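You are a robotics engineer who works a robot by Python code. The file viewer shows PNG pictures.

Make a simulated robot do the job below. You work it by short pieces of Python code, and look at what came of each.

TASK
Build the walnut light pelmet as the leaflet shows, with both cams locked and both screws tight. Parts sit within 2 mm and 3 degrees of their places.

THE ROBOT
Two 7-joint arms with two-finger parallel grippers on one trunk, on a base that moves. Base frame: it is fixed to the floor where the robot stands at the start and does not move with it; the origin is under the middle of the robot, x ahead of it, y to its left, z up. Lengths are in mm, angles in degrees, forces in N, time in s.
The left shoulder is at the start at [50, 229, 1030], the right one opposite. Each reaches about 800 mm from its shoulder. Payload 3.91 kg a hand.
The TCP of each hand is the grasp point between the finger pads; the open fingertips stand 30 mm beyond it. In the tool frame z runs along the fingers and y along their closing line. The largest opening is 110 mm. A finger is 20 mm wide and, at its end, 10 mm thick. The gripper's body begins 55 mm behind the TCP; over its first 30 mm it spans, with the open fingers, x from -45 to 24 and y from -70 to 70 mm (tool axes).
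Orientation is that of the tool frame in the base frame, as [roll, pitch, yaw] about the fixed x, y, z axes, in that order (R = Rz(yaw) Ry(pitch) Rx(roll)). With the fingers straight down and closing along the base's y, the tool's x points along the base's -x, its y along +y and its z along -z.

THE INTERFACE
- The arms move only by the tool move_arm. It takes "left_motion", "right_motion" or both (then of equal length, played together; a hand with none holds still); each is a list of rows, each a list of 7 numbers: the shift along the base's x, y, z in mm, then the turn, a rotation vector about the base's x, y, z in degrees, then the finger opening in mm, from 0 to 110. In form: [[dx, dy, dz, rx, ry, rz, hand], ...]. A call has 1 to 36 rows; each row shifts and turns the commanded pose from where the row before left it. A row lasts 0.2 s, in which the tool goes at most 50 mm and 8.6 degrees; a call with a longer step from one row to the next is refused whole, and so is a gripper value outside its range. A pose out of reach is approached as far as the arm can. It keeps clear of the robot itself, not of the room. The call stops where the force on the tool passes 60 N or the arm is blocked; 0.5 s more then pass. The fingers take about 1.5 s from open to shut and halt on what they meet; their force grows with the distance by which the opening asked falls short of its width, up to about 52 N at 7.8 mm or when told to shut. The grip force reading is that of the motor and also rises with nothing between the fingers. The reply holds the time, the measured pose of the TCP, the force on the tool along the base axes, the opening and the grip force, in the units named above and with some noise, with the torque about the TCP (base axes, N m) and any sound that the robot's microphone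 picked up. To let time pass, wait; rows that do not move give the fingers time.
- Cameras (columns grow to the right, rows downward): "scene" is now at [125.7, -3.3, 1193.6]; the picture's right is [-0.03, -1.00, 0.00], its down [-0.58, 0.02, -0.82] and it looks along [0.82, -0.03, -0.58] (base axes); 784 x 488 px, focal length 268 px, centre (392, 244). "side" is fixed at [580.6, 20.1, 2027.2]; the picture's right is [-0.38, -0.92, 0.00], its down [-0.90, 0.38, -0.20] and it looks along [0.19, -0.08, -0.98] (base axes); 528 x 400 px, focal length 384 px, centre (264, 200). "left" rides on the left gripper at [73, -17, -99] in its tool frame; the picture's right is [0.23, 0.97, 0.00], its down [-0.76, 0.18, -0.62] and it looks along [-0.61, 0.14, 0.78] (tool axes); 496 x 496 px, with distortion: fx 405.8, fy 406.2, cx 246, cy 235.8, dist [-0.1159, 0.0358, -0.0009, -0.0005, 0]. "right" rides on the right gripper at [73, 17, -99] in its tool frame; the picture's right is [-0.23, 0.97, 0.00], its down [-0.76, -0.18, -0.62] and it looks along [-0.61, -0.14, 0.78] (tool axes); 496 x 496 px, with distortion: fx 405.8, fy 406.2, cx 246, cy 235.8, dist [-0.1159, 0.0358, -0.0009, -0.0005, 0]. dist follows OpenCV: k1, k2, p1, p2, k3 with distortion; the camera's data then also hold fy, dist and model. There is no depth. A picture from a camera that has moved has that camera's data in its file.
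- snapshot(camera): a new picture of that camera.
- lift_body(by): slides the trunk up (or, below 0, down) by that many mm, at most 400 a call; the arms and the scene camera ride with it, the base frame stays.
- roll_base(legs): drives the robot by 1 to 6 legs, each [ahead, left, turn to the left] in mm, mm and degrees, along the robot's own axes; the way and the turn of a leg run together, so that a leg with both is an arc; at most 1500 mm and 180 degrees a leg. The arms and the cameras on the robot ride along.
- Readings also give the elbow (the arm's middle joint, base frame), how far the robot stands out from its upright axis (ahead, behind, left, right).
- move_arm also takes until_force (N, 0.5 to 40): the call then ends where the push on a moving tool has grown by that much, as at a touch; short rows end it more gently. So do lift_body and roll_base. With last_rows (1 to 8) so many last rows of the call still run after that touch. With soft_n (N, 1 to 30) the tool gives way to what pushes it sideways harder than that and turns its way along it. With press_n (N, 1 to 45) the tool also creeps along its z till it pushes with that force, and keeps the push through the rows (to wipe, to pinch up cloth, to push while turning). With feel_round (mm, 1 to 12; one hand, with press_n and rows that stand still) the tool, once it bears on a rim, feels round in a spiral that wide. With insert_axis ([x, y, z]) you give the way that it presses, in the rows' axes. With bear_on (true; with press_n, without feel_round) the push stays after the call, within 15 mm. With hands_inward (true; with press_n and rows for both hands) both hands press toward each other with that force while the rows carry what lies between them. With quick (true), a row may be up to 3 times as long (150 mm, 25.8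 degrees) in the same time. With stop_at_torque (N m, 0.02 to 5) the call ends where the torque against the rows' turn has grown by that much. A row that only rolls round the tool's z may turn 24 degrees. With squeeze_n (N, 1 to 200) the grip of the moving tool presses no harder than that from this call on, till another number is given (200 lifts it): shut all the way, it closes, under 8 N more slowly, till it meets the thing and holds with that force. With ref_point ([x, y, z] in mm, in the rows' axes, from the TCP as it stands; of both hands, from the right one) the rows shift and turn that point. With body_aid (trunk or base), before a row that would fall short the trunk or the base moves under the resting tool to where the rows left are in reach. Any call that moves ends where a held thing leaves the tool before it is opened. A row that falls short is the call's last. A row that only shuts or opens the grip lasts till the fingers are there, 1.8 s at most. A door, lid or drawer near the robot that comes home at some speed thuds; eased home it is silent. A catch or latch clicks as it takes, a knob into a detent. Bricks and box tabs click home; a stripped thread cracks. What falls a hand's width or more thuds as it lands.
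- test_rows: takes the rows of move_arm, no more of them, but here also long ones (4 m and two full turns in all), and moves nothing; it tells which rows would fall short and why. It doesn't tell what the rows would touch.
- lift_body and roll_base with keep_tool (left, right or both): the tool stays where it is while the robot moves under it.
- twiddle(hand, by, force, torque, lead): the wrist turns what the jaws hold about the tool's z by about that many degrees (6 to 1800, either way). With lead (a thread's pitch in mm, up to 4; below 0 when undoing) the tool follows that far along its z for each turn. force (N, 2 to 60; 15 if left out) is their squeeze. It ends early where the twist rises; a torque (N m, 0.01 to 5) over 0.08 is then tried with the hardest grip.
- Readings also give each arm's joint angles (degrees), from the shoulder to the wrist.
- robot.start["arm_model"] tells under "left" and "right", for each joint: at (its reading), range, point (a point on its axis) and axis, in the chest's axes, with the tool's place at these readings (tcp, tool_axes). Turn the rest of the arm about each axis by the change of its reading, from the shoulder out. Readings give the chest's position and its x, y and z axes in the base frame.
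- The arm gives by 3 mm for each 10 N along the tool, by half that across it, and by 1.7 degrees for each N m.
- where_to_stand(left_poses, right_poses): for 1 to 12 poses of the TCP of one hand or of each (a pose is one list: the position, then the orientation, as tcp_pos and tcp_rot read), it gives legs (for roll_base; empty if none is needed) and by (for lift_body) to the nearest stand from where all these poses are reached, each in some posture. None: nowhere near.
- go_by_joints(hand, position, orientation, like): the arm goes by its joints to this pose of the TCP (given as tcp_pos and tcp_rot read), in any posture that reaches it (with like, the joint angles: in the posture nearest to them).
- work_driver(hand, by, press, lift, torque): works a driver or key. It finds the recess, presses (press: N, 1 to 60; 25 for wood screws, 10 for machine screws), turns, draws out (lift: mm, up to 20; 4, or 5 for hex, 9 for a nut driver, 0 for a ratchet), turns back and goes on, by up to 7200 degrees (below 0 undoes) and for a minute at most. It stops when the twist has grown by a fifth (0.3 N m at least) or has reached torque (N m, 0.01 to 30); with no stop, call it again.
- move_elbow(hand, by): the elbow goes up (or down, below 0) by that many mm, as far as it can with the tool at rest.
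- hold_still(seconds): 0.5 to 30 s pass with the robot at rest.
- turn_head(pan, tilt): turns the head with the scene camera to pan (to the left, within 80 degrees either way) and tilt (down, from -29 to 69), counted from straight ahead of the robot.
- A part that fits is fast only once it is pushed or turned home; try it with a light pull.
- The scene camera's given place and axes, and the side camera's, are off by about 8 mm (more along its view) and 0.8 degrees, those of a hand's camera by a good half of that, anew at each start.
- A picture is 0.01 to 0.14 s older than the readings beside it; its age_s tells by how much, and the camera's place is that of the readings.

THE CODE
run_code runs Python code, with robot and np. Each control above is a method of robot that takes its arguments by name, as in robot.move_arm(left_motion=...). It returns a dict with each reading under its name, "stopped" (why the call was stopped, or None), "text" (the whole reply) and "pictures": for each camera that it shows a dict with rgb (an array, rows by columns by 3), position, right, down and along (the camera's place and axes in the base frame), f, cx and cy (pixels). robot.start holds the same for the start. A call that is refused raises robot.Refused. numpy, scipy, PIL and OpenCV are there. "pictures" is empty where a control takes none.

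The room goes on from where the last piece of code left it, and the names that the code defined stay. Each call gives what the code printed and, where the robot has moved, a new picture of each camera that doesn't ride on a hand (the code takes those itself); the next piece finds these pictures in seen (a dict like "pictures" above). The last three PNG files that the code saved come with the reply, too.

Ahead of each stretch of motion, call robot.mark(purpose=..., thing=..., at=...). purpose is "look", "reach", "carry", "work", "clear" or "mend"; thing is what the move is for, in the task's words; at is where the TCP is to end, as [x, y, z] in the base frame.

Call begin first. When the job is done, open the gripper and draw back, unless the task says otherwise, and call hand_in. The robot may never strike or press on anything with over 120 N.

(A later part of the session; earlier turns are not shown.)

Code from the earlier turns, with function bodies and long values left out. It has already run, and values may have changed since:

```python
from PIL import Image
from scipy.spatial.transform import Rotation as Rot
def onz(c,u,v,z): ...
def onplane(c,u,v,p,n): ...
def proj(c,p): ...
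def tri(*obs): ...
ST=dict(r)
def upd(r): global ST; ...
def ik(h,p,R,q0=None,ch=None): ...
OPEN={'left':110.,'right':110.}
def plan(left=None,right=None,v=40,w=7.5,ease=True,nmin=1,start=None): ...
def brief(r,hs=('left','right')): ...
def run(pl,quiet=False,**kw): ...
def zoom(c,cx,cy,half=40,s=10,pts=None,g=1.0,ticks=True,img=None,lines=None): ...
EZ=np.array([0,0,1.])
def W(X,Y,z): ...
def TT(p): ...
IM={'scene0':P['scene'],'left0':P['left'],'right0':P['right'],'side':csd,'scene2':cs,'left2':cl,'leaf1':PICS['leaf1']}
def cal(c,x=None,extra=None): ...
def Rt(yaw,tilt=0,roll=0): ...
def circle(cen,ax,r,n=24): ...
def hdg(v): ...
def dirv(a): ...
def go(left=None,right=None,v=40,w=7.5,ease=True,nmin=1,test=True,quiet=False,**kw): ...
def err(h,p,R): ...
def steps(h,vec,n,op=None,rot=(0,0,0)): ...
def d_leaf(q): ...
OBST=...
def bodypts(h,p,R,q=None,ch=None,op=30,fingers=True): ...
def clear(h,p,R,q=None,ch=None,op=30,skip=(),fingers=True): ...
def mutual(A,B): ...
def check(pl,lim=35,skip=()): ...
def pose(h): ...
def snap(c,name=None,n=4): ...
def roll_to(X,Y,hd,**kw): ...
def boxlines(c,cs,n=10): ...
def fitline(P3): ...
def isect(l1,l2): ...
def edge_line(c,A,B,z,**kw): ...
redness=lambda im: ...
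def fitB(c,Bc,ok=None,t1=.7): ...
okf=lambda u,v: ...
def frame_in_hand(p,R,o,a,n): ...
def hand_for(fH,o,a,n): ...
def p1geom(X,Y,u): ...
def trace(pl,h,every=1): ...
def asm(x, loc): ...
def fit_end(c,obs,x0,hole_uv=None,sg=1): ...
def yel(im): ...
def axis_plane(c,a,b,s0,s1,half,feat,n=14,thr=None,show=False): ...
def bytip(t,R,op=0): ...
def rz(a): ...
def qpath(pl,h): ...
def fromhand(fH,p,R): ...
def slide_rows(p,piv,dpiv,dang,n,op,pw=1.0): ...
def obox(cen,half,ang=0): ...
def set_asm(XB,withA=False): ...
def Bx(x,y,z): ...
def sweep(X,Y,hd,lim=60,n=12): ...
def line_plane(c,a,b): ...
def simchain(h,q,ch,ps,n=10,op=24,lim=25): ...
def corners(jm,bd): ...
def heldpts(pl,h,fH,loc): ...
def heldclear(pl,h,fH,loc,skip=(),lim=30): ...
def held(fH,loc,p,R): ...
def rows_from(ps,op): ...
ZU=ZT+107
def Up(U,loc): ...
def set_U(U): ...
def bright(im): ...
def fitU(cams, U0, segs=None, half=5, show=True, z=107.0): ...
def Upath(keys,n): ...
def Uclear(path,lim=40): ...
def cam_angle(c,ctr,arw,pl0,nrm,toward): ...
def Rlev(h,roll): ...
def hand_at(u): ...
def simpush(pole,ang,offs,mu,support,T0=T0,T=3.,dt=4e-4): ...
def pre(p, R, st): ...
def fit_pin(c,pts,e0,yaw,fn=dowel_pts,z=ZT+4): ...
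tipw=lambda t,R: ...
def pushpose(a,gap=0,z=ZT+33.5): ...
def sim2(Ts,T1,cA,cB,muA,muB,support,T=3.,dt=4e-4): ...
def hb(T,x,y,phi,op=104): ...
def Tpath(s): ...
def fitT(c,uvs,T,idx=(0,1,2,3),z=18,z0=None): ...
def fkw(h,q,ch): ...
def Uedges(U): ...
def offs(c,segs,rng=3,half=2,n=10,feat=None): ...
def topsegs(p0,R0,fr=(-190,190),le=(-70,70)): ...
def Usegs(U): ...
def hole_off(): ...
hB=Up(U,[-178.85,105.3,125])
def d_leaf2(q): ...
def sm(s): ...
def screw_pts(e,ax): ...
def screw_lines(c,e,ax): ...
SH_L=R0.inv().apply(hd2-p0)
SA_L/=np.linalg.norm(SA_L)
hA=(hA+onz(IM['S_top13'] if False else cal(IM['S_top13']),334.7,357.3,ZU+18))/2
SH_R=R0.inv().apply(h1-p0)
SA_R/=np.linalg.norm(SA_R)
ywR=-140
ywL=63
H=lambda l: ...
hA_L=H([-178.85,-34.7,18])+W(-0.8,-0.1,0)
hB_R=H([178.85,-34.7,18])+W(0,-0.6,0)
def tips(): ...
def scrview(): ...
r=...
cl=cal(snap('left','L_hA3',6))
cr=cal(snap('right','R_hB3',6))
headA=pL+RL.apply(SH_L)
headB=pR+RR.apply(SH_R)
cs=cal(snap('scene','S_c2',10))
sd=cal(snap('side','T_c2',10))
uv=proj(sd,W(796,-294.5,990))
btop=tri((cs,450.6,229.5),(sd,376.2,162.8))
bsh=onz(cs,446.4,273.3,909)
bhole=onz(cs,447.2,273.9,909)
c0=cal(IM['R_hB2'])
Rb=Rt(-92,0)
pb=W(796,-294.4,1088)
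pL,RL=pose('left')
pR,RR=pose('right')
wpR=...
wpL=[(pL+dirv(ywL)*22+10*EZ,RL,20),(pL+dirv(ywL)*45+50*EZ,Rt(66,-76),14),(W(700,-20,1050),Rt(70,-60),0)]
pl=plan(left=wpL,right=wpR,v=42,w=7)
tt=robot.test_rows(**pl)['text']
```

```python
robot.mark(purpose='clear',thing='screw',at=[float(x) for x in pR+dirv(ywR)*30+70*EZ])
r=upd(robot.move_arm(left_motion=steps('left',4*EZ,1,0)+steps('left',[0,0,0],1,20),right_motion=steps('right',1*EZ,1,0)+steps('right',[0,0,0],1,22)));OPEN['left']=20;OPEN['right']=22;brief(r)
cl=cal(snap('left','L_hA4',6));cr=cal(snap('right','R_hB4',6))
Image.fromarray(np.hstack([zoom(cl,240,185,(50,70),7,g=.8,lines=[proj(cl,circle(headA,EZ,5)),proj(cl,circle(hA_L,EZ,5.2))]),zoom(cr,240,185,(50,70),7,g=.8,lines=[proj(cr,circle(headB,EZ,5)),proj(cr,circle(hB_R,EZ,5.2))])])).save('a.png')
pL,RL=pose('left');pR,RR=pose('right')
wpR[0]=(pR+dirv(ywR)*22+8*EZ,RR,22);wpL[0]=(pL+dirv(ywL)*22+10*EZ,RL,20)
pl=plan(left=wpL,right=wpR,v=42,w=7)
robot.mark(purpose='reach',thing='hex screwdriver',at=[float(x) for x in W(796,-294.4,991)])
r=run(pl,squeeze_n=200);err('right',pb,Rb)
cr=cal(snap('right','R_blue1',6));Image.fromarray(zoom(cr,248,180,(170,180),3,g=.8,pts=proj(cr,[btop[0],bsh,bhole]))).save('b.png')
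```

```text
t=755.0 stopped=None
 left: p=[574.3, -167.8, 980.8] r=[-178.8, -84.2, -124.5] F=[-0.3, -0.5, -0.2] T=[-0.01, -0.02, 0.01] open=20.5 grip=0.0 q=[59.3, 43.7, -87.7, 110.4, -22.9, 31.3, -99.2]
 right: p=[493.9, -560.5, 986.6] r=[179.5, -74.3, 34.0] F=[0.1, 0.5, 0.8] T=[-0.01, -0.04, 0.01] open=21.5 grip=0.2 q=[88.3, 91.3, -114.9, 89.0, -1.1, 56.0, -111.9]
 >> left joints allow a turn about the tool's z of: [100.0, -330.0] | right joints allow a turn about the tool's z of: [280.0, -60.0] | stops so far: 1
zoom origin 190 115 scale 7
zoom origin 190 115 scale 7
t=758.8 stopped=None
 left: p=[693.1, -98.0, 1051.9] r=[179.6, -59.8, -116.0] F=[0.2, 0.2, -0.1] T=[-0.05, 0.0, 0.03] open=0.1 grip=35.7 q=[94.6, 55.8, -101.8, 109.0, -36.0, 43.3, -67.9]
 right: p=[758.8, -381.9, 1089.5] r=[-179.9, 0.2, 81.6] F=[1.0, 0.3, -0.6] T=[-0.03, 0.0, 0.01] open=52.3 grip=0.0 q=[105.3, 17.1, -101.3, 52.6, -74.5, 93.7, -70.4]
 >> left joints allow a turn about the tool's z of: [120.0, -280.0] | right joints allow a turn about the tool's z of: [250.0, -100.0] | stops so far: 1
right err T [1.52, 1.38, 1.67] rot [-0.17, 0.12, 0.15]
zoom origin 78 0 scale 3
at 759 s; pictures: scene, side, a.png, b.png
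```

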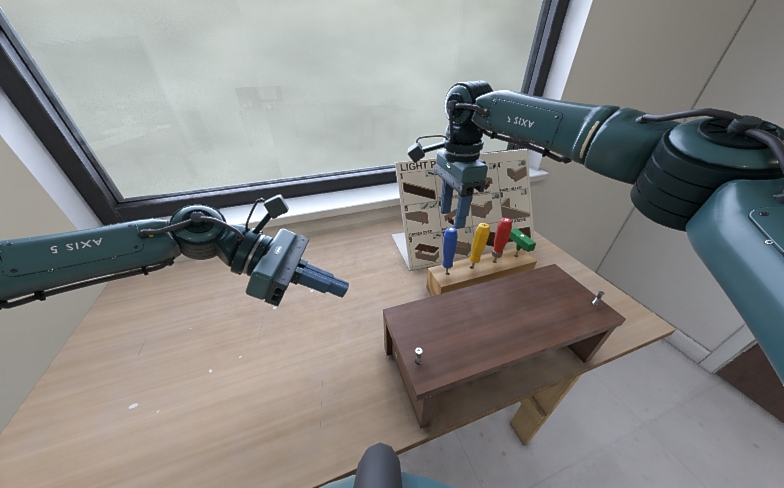

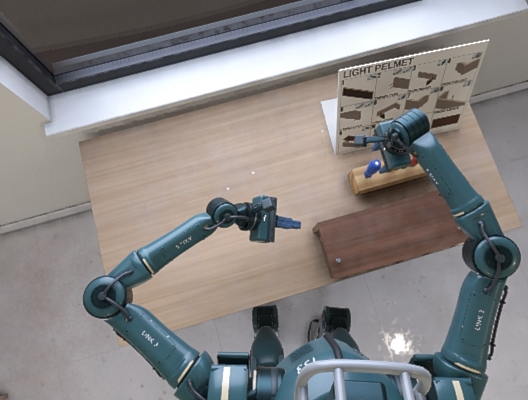

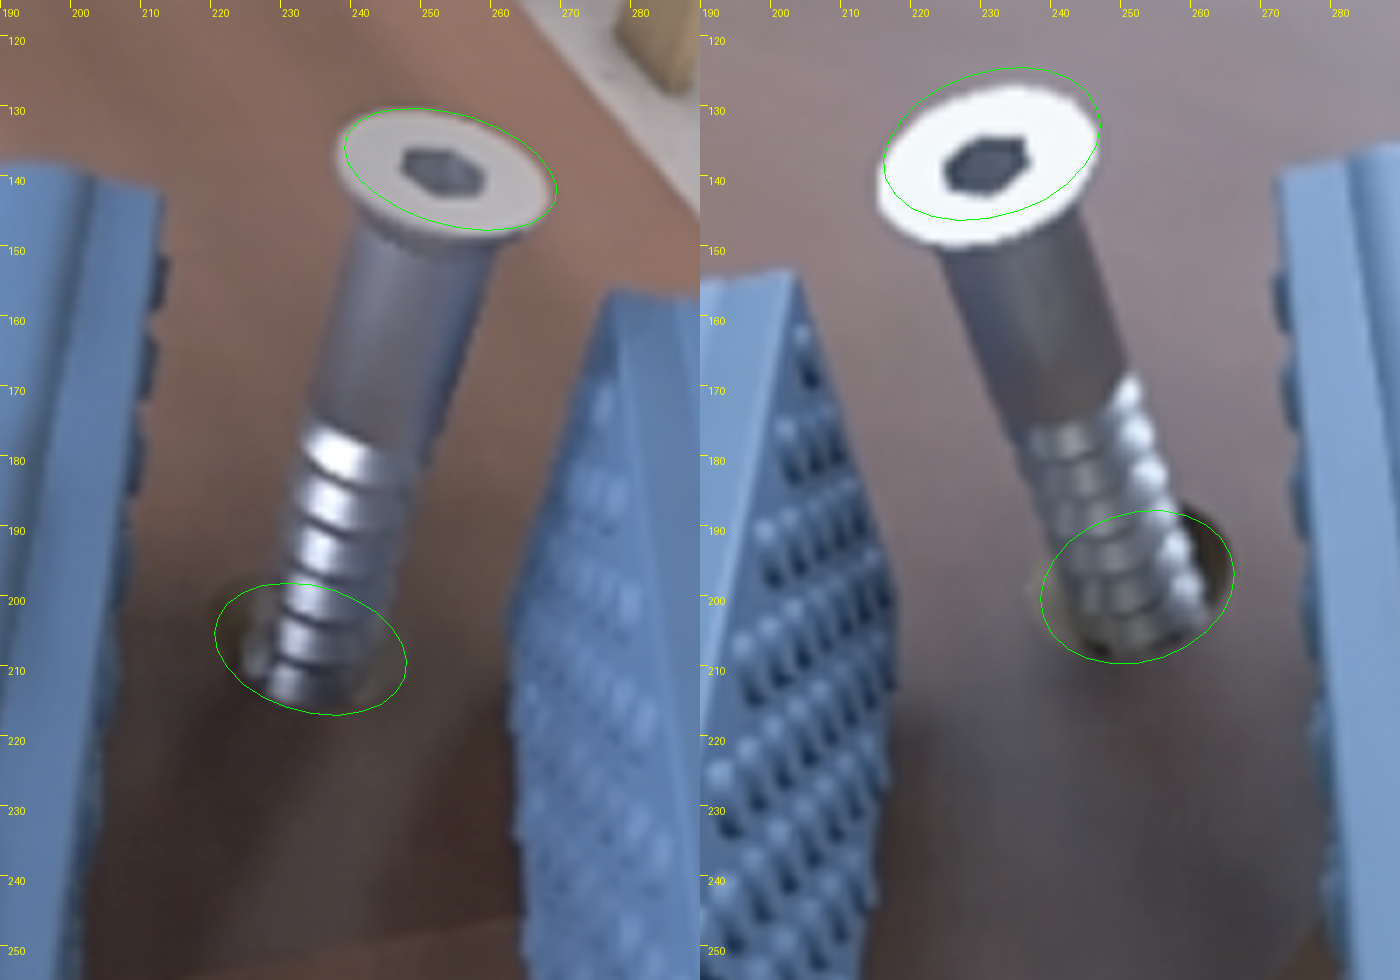

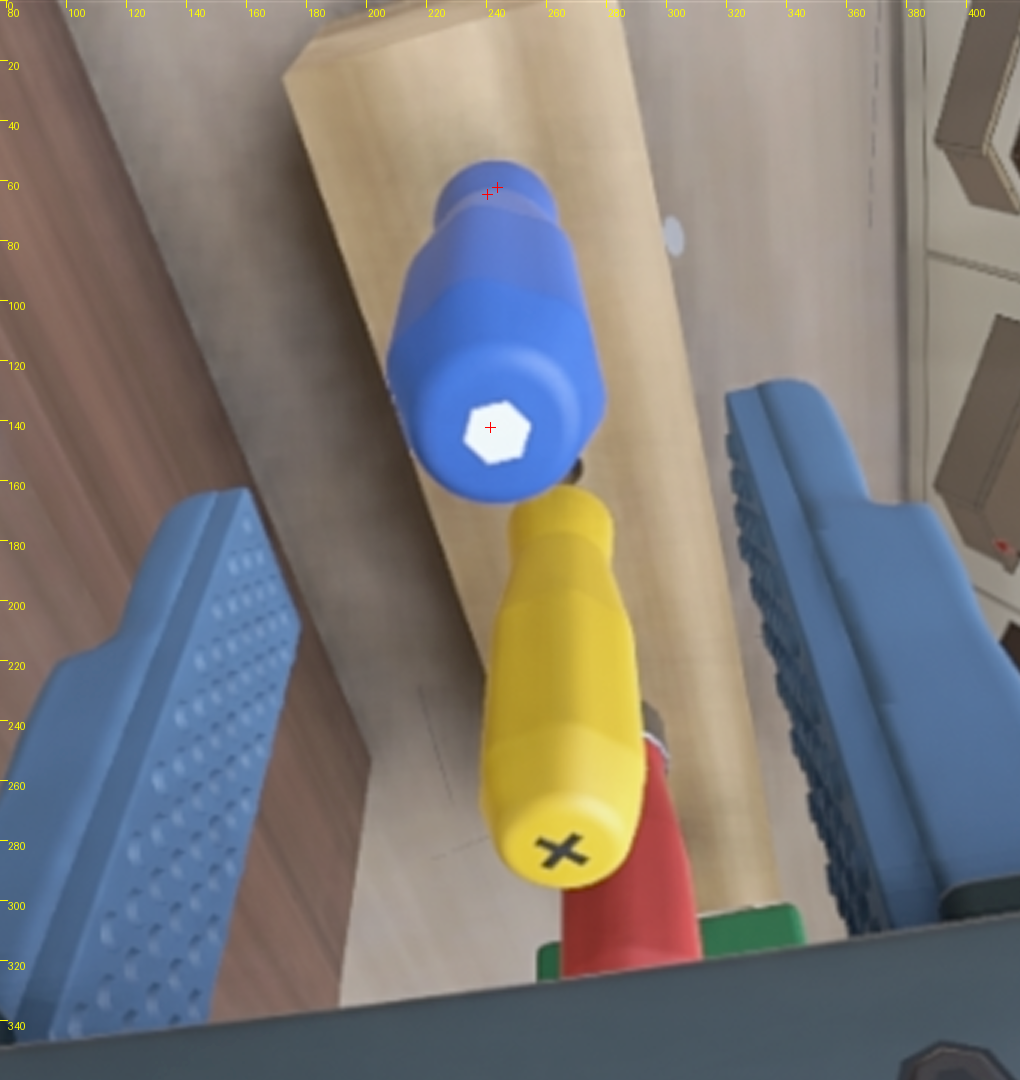

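```python
V=np.array([(507,401),(531,427),(521,459),(487,464),(464,439),(475,407)])/3+[78,0]
bt=onz(cr,*V.mean(0),1035.5);P=np.array([onz(cr,u,v,1035.5) for u,v in V]);ang=[hdg(p-bt) for p in P];print(TT(bt),np.round(ang),np.round(np.mod(ang,60)))
bn=onz(cr,243.2,73.5,936);print('neck',TT(bn))
ax_b=(bsh+W(0.6,-0.5,0)-bt);ax_b/=np.linalg.norm(ax_b);print(TT(ax_b)*57.3)
a0=np.mean(np.mod(ang,60))
def hexring(z,r,a0): 
    c=bt+ax_b*z;return np.array([c+r*dirv(a0+60*k) for k in range(7)])
Image.fromarray(zoom(cr,243,110,(50,65),8,g=.9,lines=[proj(cr,hexring(16,16.2,a0)),proj(cr,circle(bt+ax_b*100,ax_b,11.5)),proj(cr,circle(bt,ax_b,10))])).save('a.png')
```

```text
[ 796.6 -294.8 1035.5] [  60.   -3.  -65. -121.  177.  114.] [ 0. 57. 55. 59. 57. 54.]
neck [ 793.9 -297.1  936. ]
[ -1.1  -1.8 -57.3]
zoom origin 193 45 scale 8
at 759 s; pictures: a.png
```

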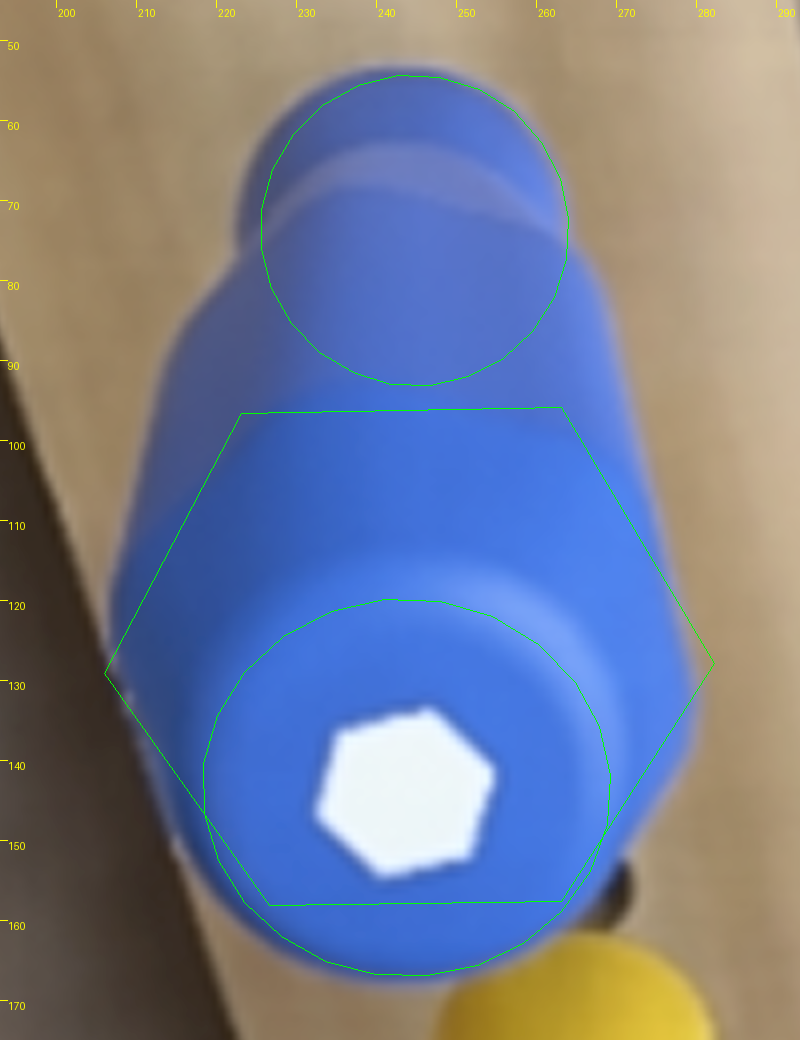

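```python
ax_b=(bsh+W(-0.2,-0.3,0)-bt);ax_b/=np.linalg.norm(ax_b);print(TT(ax_b)*57.3)
Image.fromarray(np.hstack([zoom(cr,243,110,(45,65),7,g=1.3),zoom(cr,243,110,(45,65),7,g=1.3,lines=[proj(cr,hexring(17,16.2,27)),proj(cr,hexring(60,15,27)),proj(cr,circle(bt+ax_b*100,ax_b,12.3))])])).save('a.png')
```

```text
[ -1.4  -1.7 -57.3]
zoom origin 198 45 scale 7
zoom origin 198 45 scale 7
at 759 s; pictures: a.png
```

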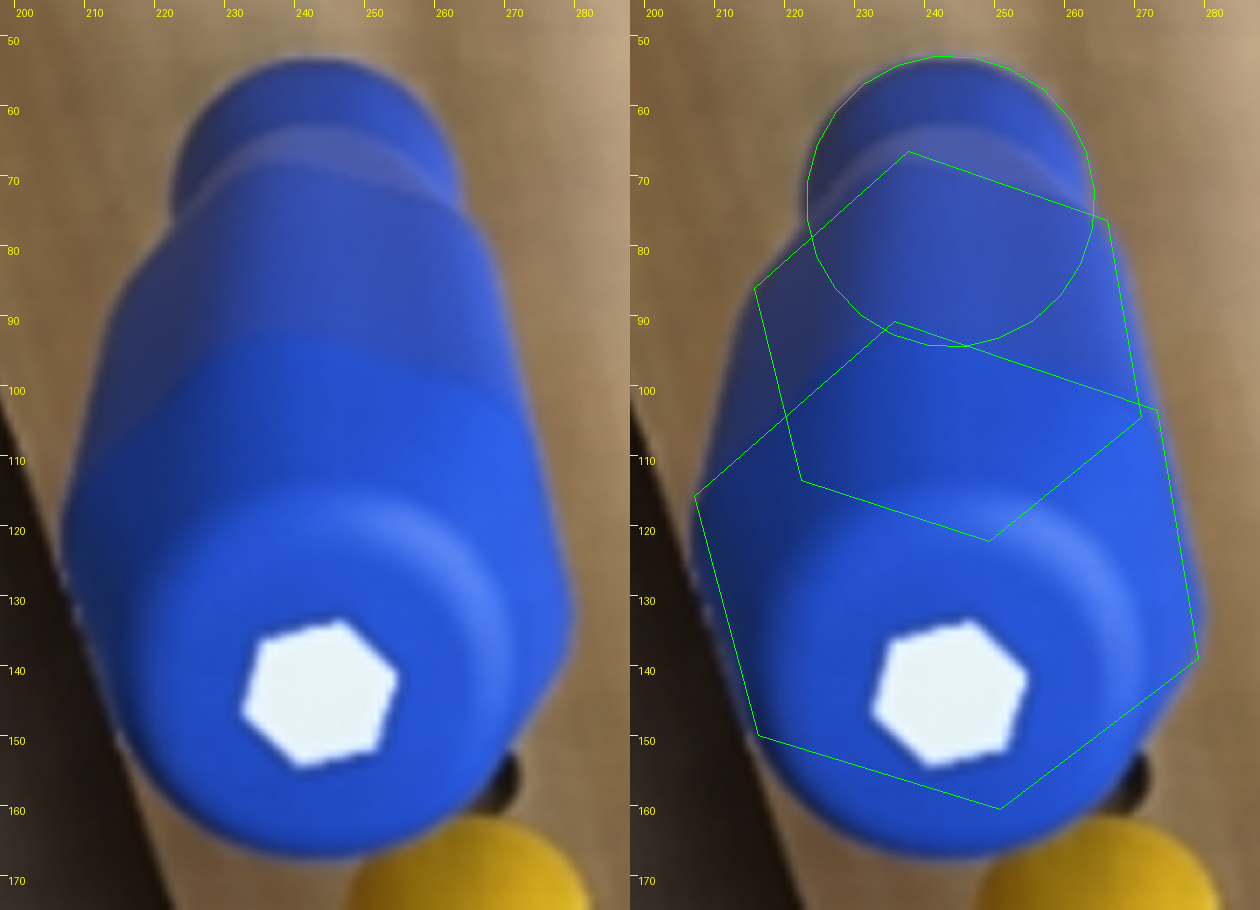

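```python
ax_b=(bsh+W(-0.4,-0.2,0)-bt);ax_b/=np.linalg.norm(ax_b)
def align(R,z):
    a=R.apply([0,0,1]);c=np.cross(a,z);return Rot.from_rotvec(c/np.linalg.norm(c)*np.arcsin(np.linalg.norm(c)))*R
Rgb=align(Rt(-93,0),ax_b);pgb=bt+44*ax_b
r=go(right=[(bt-32*ax_b,Rgb,50),(pgb,Rgb,44)],v=25,nmin=5);err('right',pgb,Rgb)
cr=cal(snap('right','R_blue2',6));p0,R0=pose('right');print(R0.inv().apply(bt-p0))
Image.fromarray(zoom(cr,240,180,(150,180),3,g=.9,lines=[proj(cr,hexring(17,16.6,27)),proj(cr,hexring(60,15.4,27)),proj(cr,circle(bt+ax_b*100,ax_b,12.3)),proj(cr,circle(bhole,EZ,5.5))])).save('a.png')
```

```text
t=760.6 stopped=None
 right: p=[753.2, -385.1, 990.2] r=[-178.7, 1.7, 80.2] F=[0.5, 0.3, -0.9] T=[0.0, 0.0, -0.02] open=44.0 grip=0.0 q=[96.7, 18.6, -104.3, 56.8, -79.0, 85.2, -66.9]
 >> right joints allow a turn about the tool's z of: [240.0, -100.0] | stops so far: 1
right err T [-3.3, -1.4, -1.46] rot [0.0, -0.12, -0.28]
[  1.6   3.3 -45.6]
zoom origin 90 0 scale 3
at 761 s; pictures: scene, side, a.png
```

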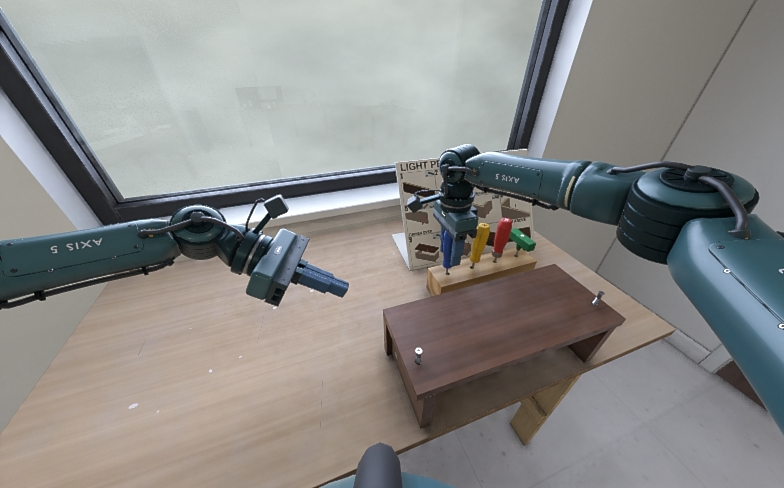

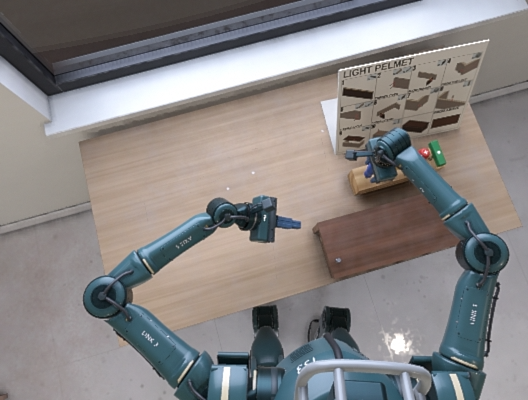

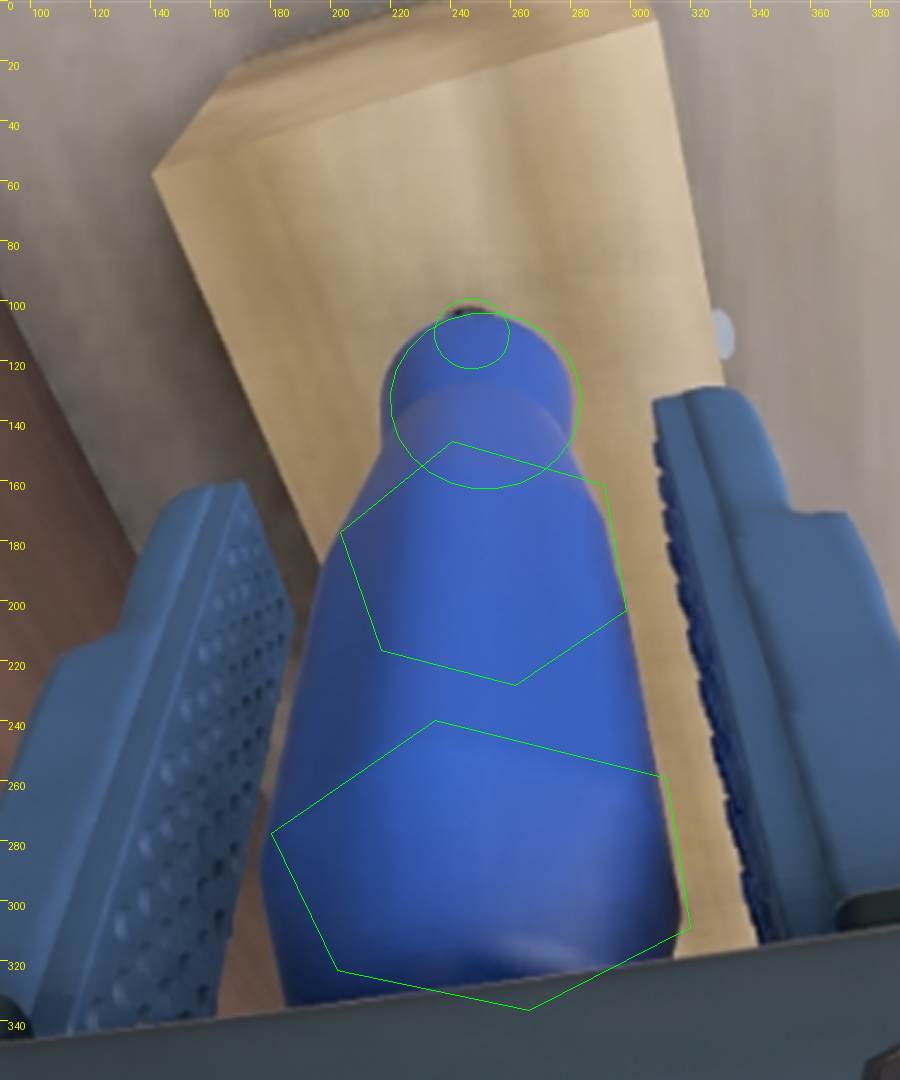

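```python
r=upd(robot.move_arm(right_motion=steps('right',W(1.7,0.7,0.6),1,36)+steps('right',[0,0,0],2,0),squeeze_n=200));OPEN['right']=0;brief(r,['right']);err('right',pgb,Rgb)
pGb,RGb=pose('right');crGb=cal(snap('right','R_blue3',6))
OBSTblue=OBST.pop('blue')
if 26<r['right_opening']<33:
    robot.mark(purpose='carry',thing='hex screwdriver',at=[float(x) for x in hA+180*EZ])
    r=go(right=[(pGb-ax_b*70,RGb,0),(pGb-ax_b*70+W(-4,0,95),Rt(-93,0),0)],v=32,nmin=5)
    cr=cal(snap('right','R_blue4',6));cs=cal(snap('scene','S_blue4',10));cl=cal(snap('left','L_blue4',6));p0,R0=pose('right')
    tip=p0+R0.apply([0,0,145]);uv=proj(cs,tip)
    Image.fromarray(zoom(cs,uv[0],uv[1]-25,(35,45),11,g=.9,pts=[uv])).save('a.png')
    Image.fromarray(np.hstack([zoom(crGb,240,150,(100,120),3.5,g=.9),zoom(cr,240,150,(100,120),3.5,g=.9,pts=[proj(cr,tip)])])).save('b.png')
```

```text
t=761.5 stopped=None
 right: p=[755.7, -384.4, 991.0] r=[-178.8, 1.9, 80.2] F=[-0.1, 0.2, 0.7] T=[-0.02, 0.02, 0.01] open=26.9 grip=51.6 q=[96.8, 18.3, -104.3, 56.4, -79.0, 85.4, -66.9]
 >> right joints allow a turn about the tool's z of: [240.0, -100.0] | stops so far: 1
right err T [-1.15, -0.66, -0.83] rot [-0.14, -0.17, -0.28]
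t=763.4 stopped=None
 right: p=[754.1, -383.0, 1157.3] r=[-179.9, 0.0, 80.8] F=[0.7, 0.2, -0.4] T=[-0.02, 0.0, -0.01] open=26.9 grip=52.2 q=[110.0, 14.6, -97.9, 46.2, -74.0, 101.4, -72.3]
 >> right joints allow a turn about the tool's z of: [250.0, -100.0] | stops so far: 1
zoom origin 416 169 scale 11
zoom origin 140 30 scale 3.5
zoom origin 140 30 scale 3.5
at 763 s; pictures: scene, side, a.png, b.png
```

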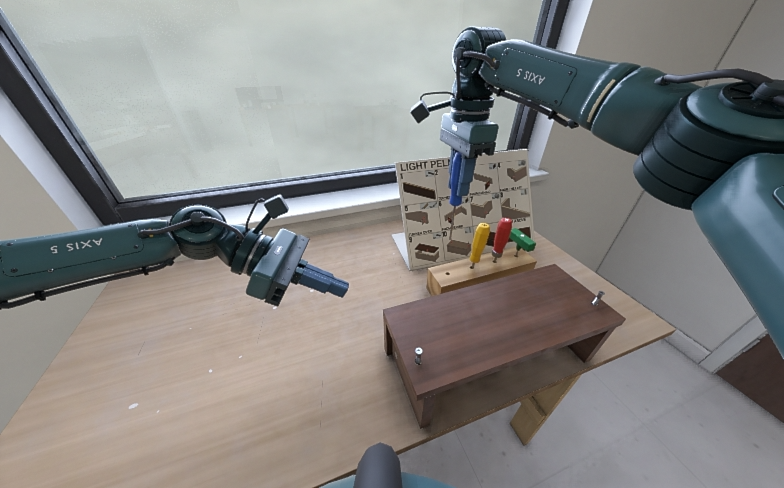

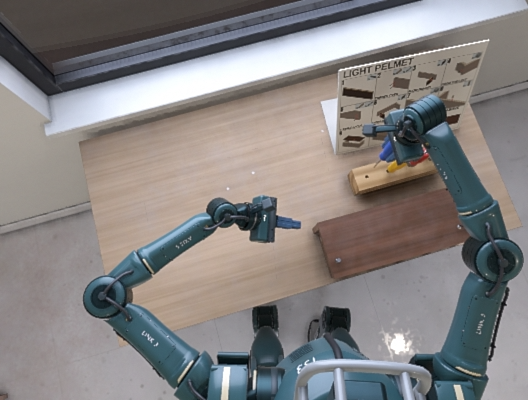

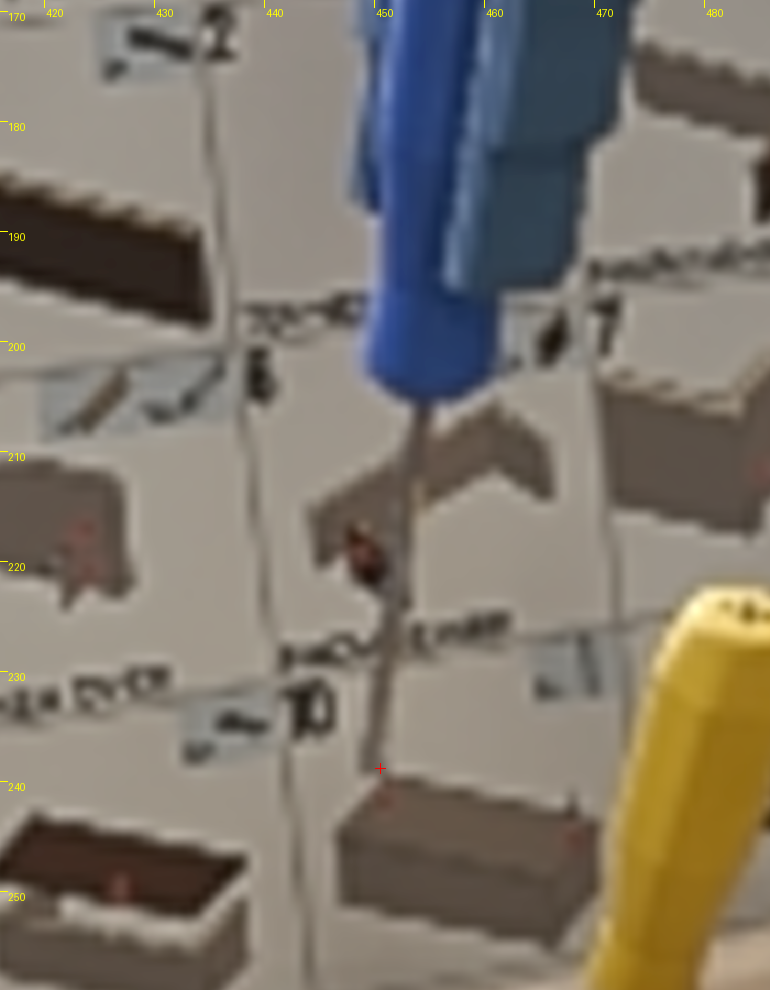

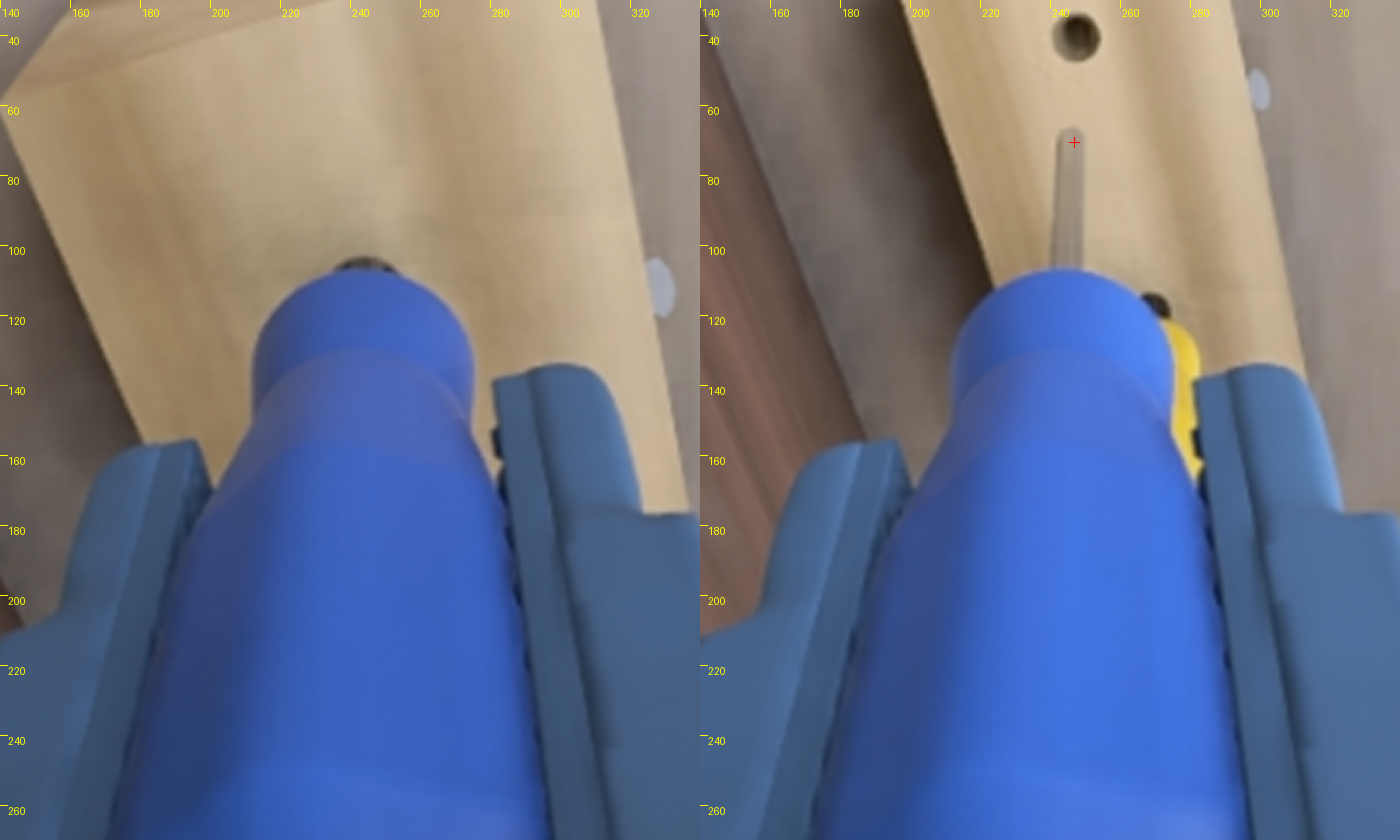

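```python
TIPD=R0.inv().apply(onplane(cr,246,69.7,tip,R0.apply([0,0,1]))-p0);print(TIPD)
headA=W(576.9,-124.2,994.6);Rd=Rt(-60,0)
pdA=headA+7*EZ-Rd.apply(TIPD)
Hd=W(664,-300,ZU+18);RH=Rt(68,-56);pHd=Hd-RH.apply([-10,0,30])
pL,RL=pose('left')
wpR=[(W(600,-270,1165),Rt(-78,0),0),(pdA+12*EZ,Rd,0),(pdA,Rd,0)]
wpL=[(pL+W(20,10,0),RL,0),(pL+W(30,0,-5),RL,0)]
plR=plan(right=wpR,v=40,w=7);check(plR,60);print(qpath(plR,'right'));heldclear(plR,'right',(np.zeros(3),Rot.identity()),np.array([TIPD]))
def drvpts(p,R): return np.c_[TT(np.array([p+R.apply([0,0,z]) for z in range(-40,146,10)])),[16 if z<65 else 3 for z in range(-40,146,10)]]
def Rsweep(h,zs=(0,)):
    X=[]
    for z in zs:
        for yw in range(0,360,15):
            R=Rt(yw,0);p=h+z*EZ-R.apply(TIPD);X+= [bodypts('right',p,R,op=28),drvpts(p,R)]
    return np.vstack(X)
q_,e=ik('left',pHd,RH);XL=bodypts('left',pHd,RH,q_,op=0);print(q_.round(),e,{k:round(v) for k,v in clear('left',pHd,RH,q_,op=0).items() if v<60})
print('hold vs driving A',mutual(XL,Rsweep(hA,(-3,15,35))),'B',mutual(XL,Rsweep(hB,(-3,15,35))))
wpL=[(W(725,-130,1030),Rt(69,-58),0),(pHd+20*EZ+dirv(68)*15,RH,0),(pHd+3*EZ,RH,0)]
plL=plan(left=wpL,v=40,w=7);print(qpath(plL,'left'))
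XR=np.vstack([bodypts('right',pdA,Rd,ik('right',pdA,Rd)[0],op=28),drvpts(pdA,Rd)]);p_,R_=pose('left');q_=np.array(ST['left_joint angles']);o=[]
for row in plL['left_motion']:
    p_=p_+row[:3];R_=Rot.from_rotvec(row[3:6],degrees=True)*R_;q_,e=ik('left',p_,R_,q_);o.append(round(mutual(bodypts('left',p_,R_,q_,op=0),XR)))
print(o)
```

```text
[  0.6  -0.5 145. ]
11 rows; near: {} end q {'right': [117, 26, -89, 112, -63, 93, -50]}
{'err': np.float64(0.0), 'minq6': 93, 'maxstep': 13, 'margin': 14, 'end': [117, 26, -89, 112, -63, 93, -50]}
held {'scrA': (7, 11)}
[ 79.   7. -90.  74. -62.  40. -48.] 0.007469452620609351 {'front': 19, 'top': 0}
hold vs driving A 41.40144030278659 B 143.7503488056012
{'err': np.float64(0.0), 'minq6': 32, 'maxstep': 7, 'margin': 29, 'end': [89, 6, -104, 74, -40, 32, -58]}
[109, 102, 92, 84, 71, 60, 58, 64, 67, 69]
at 763 s; pictures: none, as the robot has not moved
```

```python
r=run(plR);err('right',pdA,Rd)
robot.mark(purpose='reach',thing='light pelmet',at=[float(x) for x in pHd])
r=run(plL,squeeze_n=40);err('left',pHd+3*EZ,RH)
robot.mark(purpose='work',thing='light pelmet',at=[float(x) for x in pHd])
r=upd(robot.move_arm(left_motion=steps('left',[0,0,0],7,0),press_n=28,insert_axis=[0,0,-1],bear_on=True));brief(r);err('left',pHd,RH)
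def drvview(head,name=None):
    cr=cal(snap('right',name,6));cs=cal(snap('scene',None,10));p0,R0=pose('right');tip=p0+R0.apply(TIPD);uv=proj(cr,tip);us=proj(cs,head)
    Image.fromarray(np.hstack([zoom(cr,uv[0],uv[1]-6,30,12,g=.9,pts=[uv],lines=[proj(cr,circle(head,EZ,5))]),zoom(cs,us[0],us[1],20,18,g=.8,pts=[proj(cs,tip),us])])).save('a.png');print('tip-head',TT(tip-head).round(1));return cr,cs
cr,cs=drvview(headA,'R_drvA0')
```

```text
t=765.9 stopped=None
 right: p=[561.5, -185.6, 1145.1] r=[179.9, -0.1, 113.0] F=[0.2, 0.1, -0.4] T=[0.02, 0.0, 0.0] open=26.8 grip=51.9 q=[117.6, 25.8, -89.6, 111.7, -62.4, 92.0, -50.0]
 >> right joints allow a turn about the tool's z of: [270.0, -130.0] | stops so far: 1
right err T [1.88, 3.19, -0.81] rot [0.16, -0.05, -0.46]
t=768.2 stopped=None
 left: p=[632.8, -358.4, 990.8] r=[179.8, -56.2, -118.3] F=[-0.4, 0.0, -0.8] T=[0.0, 0.0, -0.02] open=0.1 grip=35.0 q=[88.8, 6.0, -104.3, 73.8, -40.2, 31.7, -58.3]
 >> left joints allow a turn about the tool's z of: [130.0, -290.0] | stops so far: 1
left err T [-1.36, -2.08, -1.04] rot [-0.11, 0.17, 0.01]
t=769.8 stopped=None
 left: p=[632.7, -360.3, 988.1] r=[-179.1, -58.1, -119.0] F=[0.4, 1.6, 28.0] T=[-0.5, 0.26, 0.0] open=0.1 grip=35.6 q=[86.8, 6.4, -103.0, 73.6, -40.3, 30.7, -60.2]
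 right: p=[561.3, -184.5, 1146.6] r=[179.9, 0.0, 113.0] F=[0.0, 0.7, -0.4] T=[0.02, 0.01, 0.0] open=26.8 grip=51.7 q=[117.5, 25.8, -89.5, 111.6, -62.4, 92.2, -50.0]
 >> left joints allow a turn about the tool's z of: [120.0, -290.0] | stops so far: 1
left err T [-1.48, -3.8, -0.27] rot [-2.1, 0.57, 0.29]
zoom origin 216 34 scale 12
zoom origin 399 330 scale 18
tip-head [1.  5.3 7.2]
at 770 s; pictures: scene, side, a.png
```

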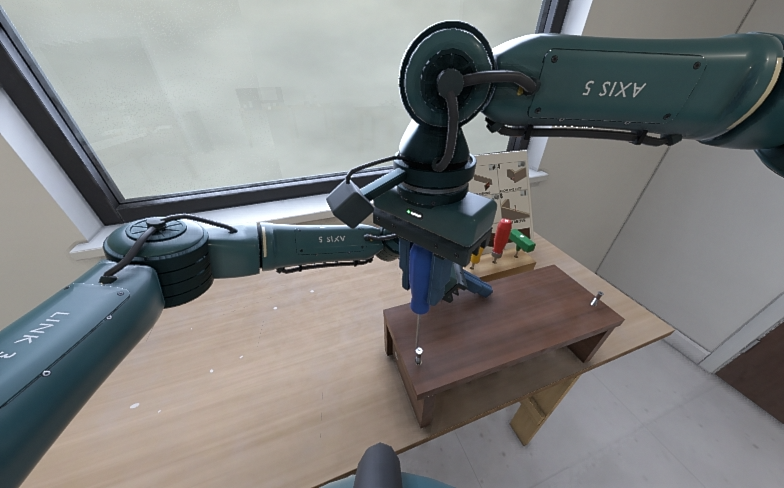

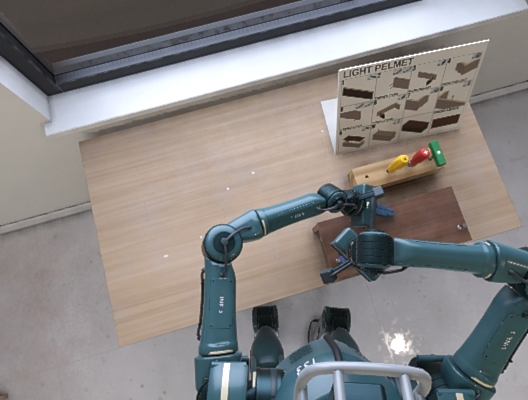

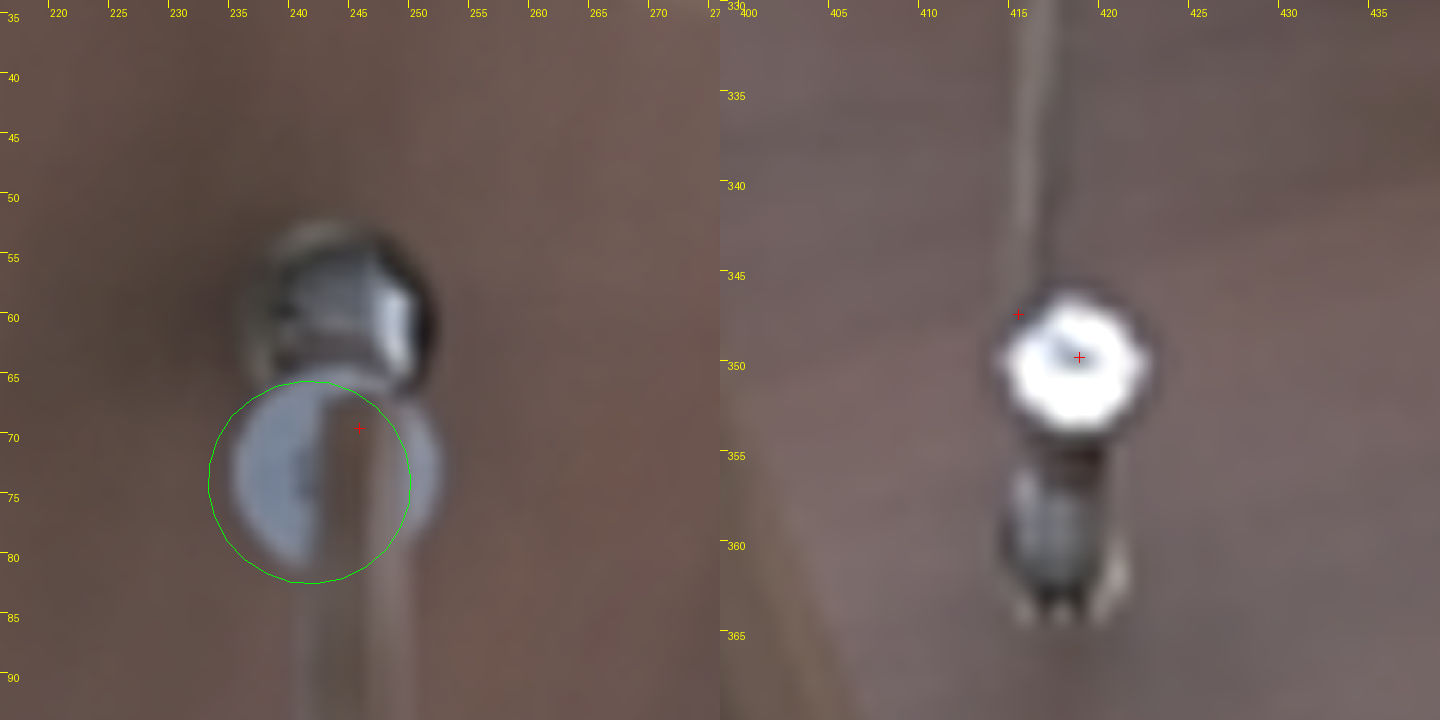

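```python
hdA=onz(cr,244,73.2,994.6);p0,R0=pose('right');d=hdA+5*EZ-(p0+R0.apply(TIPD));print(TT(hdA),TT(d))
rv=(Rd*R0.inv()).as_rotvec(degrees=True);rv[2]=0;print(rv)
r=upd(robot.move_arm(right_motion=steps('right',d*np.array([.75,.75,.8]),2,0)));brief(r)
cr,cs=drvview(hdA,'R_drvA1')
```

```text
[ 578.  -123.2  994.6] [ 0.  -4.3 -2.2]
[-0.1  0.2  0. ]
t=771.2 stopped=None
 left: p=[632.8, -360.4, 988.1] r=[-179.1, -58.1, -119.0] F=[-0.2, 0.7, 26.7] T=[-0.43, 0.26, 0.02] open=0.1 grip=35.2 q=[86.8, 6.4, -103.0, 73.6, -40.3, 30.7, -60.2]
 right: p=[560.5, -191.0, 1145.4] r=[179.7, 0.1, 113.1] F=[0.2, -0.6, -0.7] T=[-0.01, 0.0, 0.04] open=26.8 grip=52.0 q=[117.1, 26.6, -89.7, 111.9, -63.0, 92.2, -50.6]
 >> right joints allow a turn about the tool's z of: [270.0, -130.0] | stops so far: 1
zoom origin 216 34 scale 12
zoom origin 398 329 scale 18
tip-head [ 0.  -2.   4.9]
at 771 s; pictures: scene, side, a.png
```

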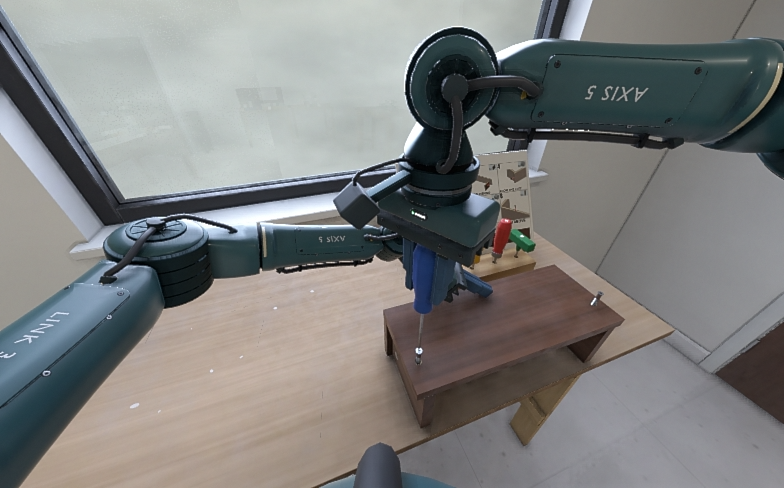

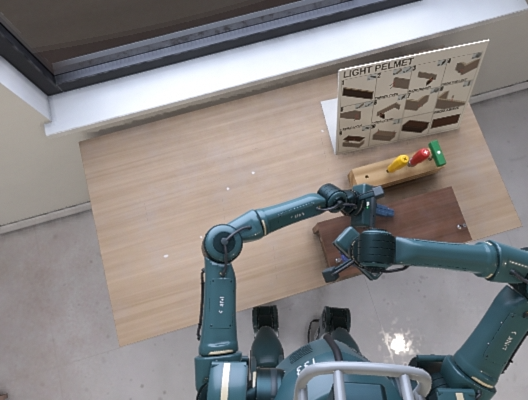

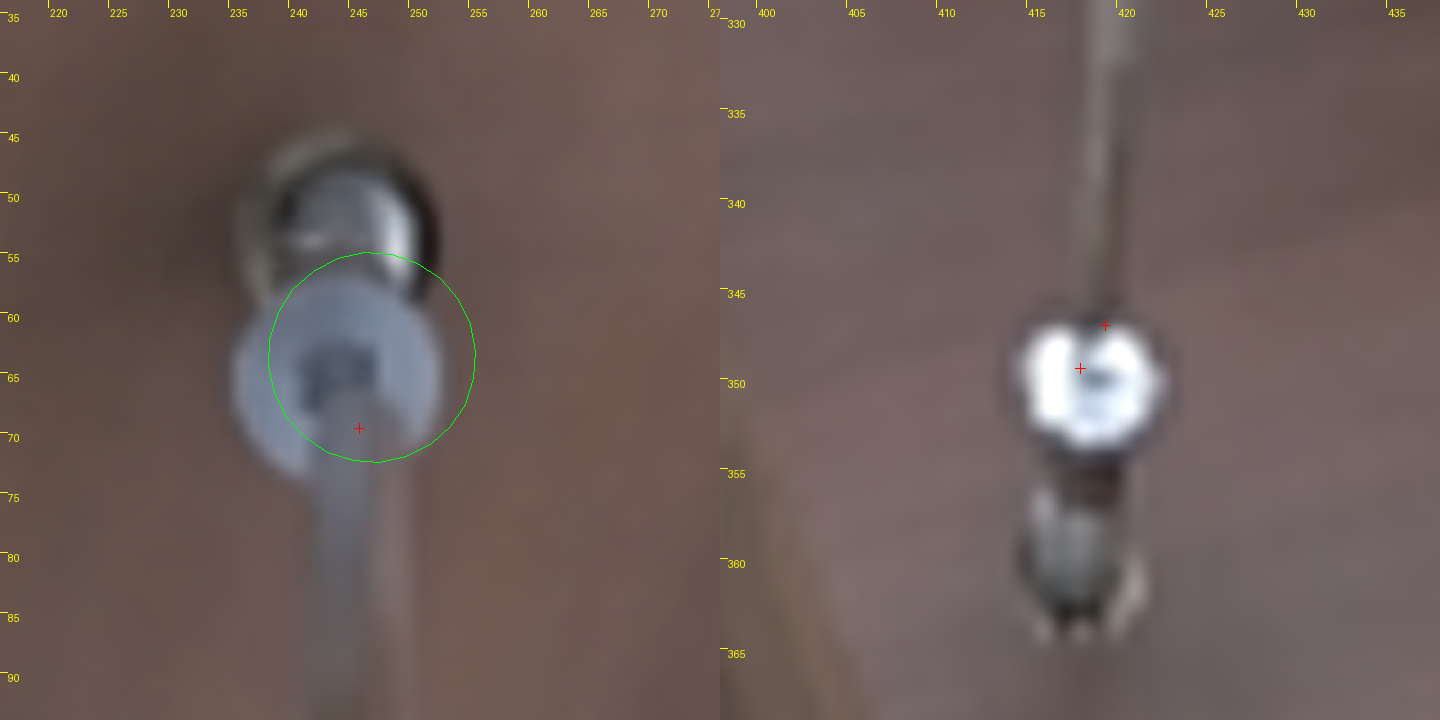

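```python
hdA=onz(cr,244,65.6,994.6);p0,R0=pose('right');d=(p0+R0.apply(TIPD))-hdA;print(TT(hdA),TT(d))
if np.linalg.norm(d[:2])<1.7:
    robot.mark(purpose='work',thing='screw',at=[float(x) for x in hA-3*EZ-R0.apply(TIPD)])
    r=upd(robot.work_driver(hand='right',by=4500,press=25,lift=5));brief(r)
    p0,R0=pose('right');print('tip over top',TT(p0+R0.apply(TIPD)-hA))
    cr,cs=drvview(hA,'R_drvA2')
```

```text
[ 576.6 -124.6  994.6] [ 1.4 -0.5  4.9]
t=833.1 stopped=None
 left: p=[632.7, -360.6, 988.1] r=[-179.0, -58.0, -119.1] F=[0.1, -0.1, 27.4] T=[-0.51, 0.29, -0.01] open=0.1 grip=35.0 q=[86.4, 6.3, -102.9, 73.2, -40.3, 30.9, -60.7]
 right: p=[557.5, -190.6, 1135.0] r=[179.9, 0.9, -115.5] F=[0.7, -1.0, -1.0] T=[0.0, 0.02, -0.01] open=26.8 grip=52.3 q=[135.7, 24.1, -111.5, 113.8, -51.0, 74.7, 168.5]
 >> stops so far: 1 | turned: 751.0
tip over top [-1.5 -0.2 25.5]
zoom origin 216 34 scale 12
zoom origin 398 341 scale 18
tip-head [-1.5 -0.2 25.5]
at 833 s; pictures: scene, side, a.png
```

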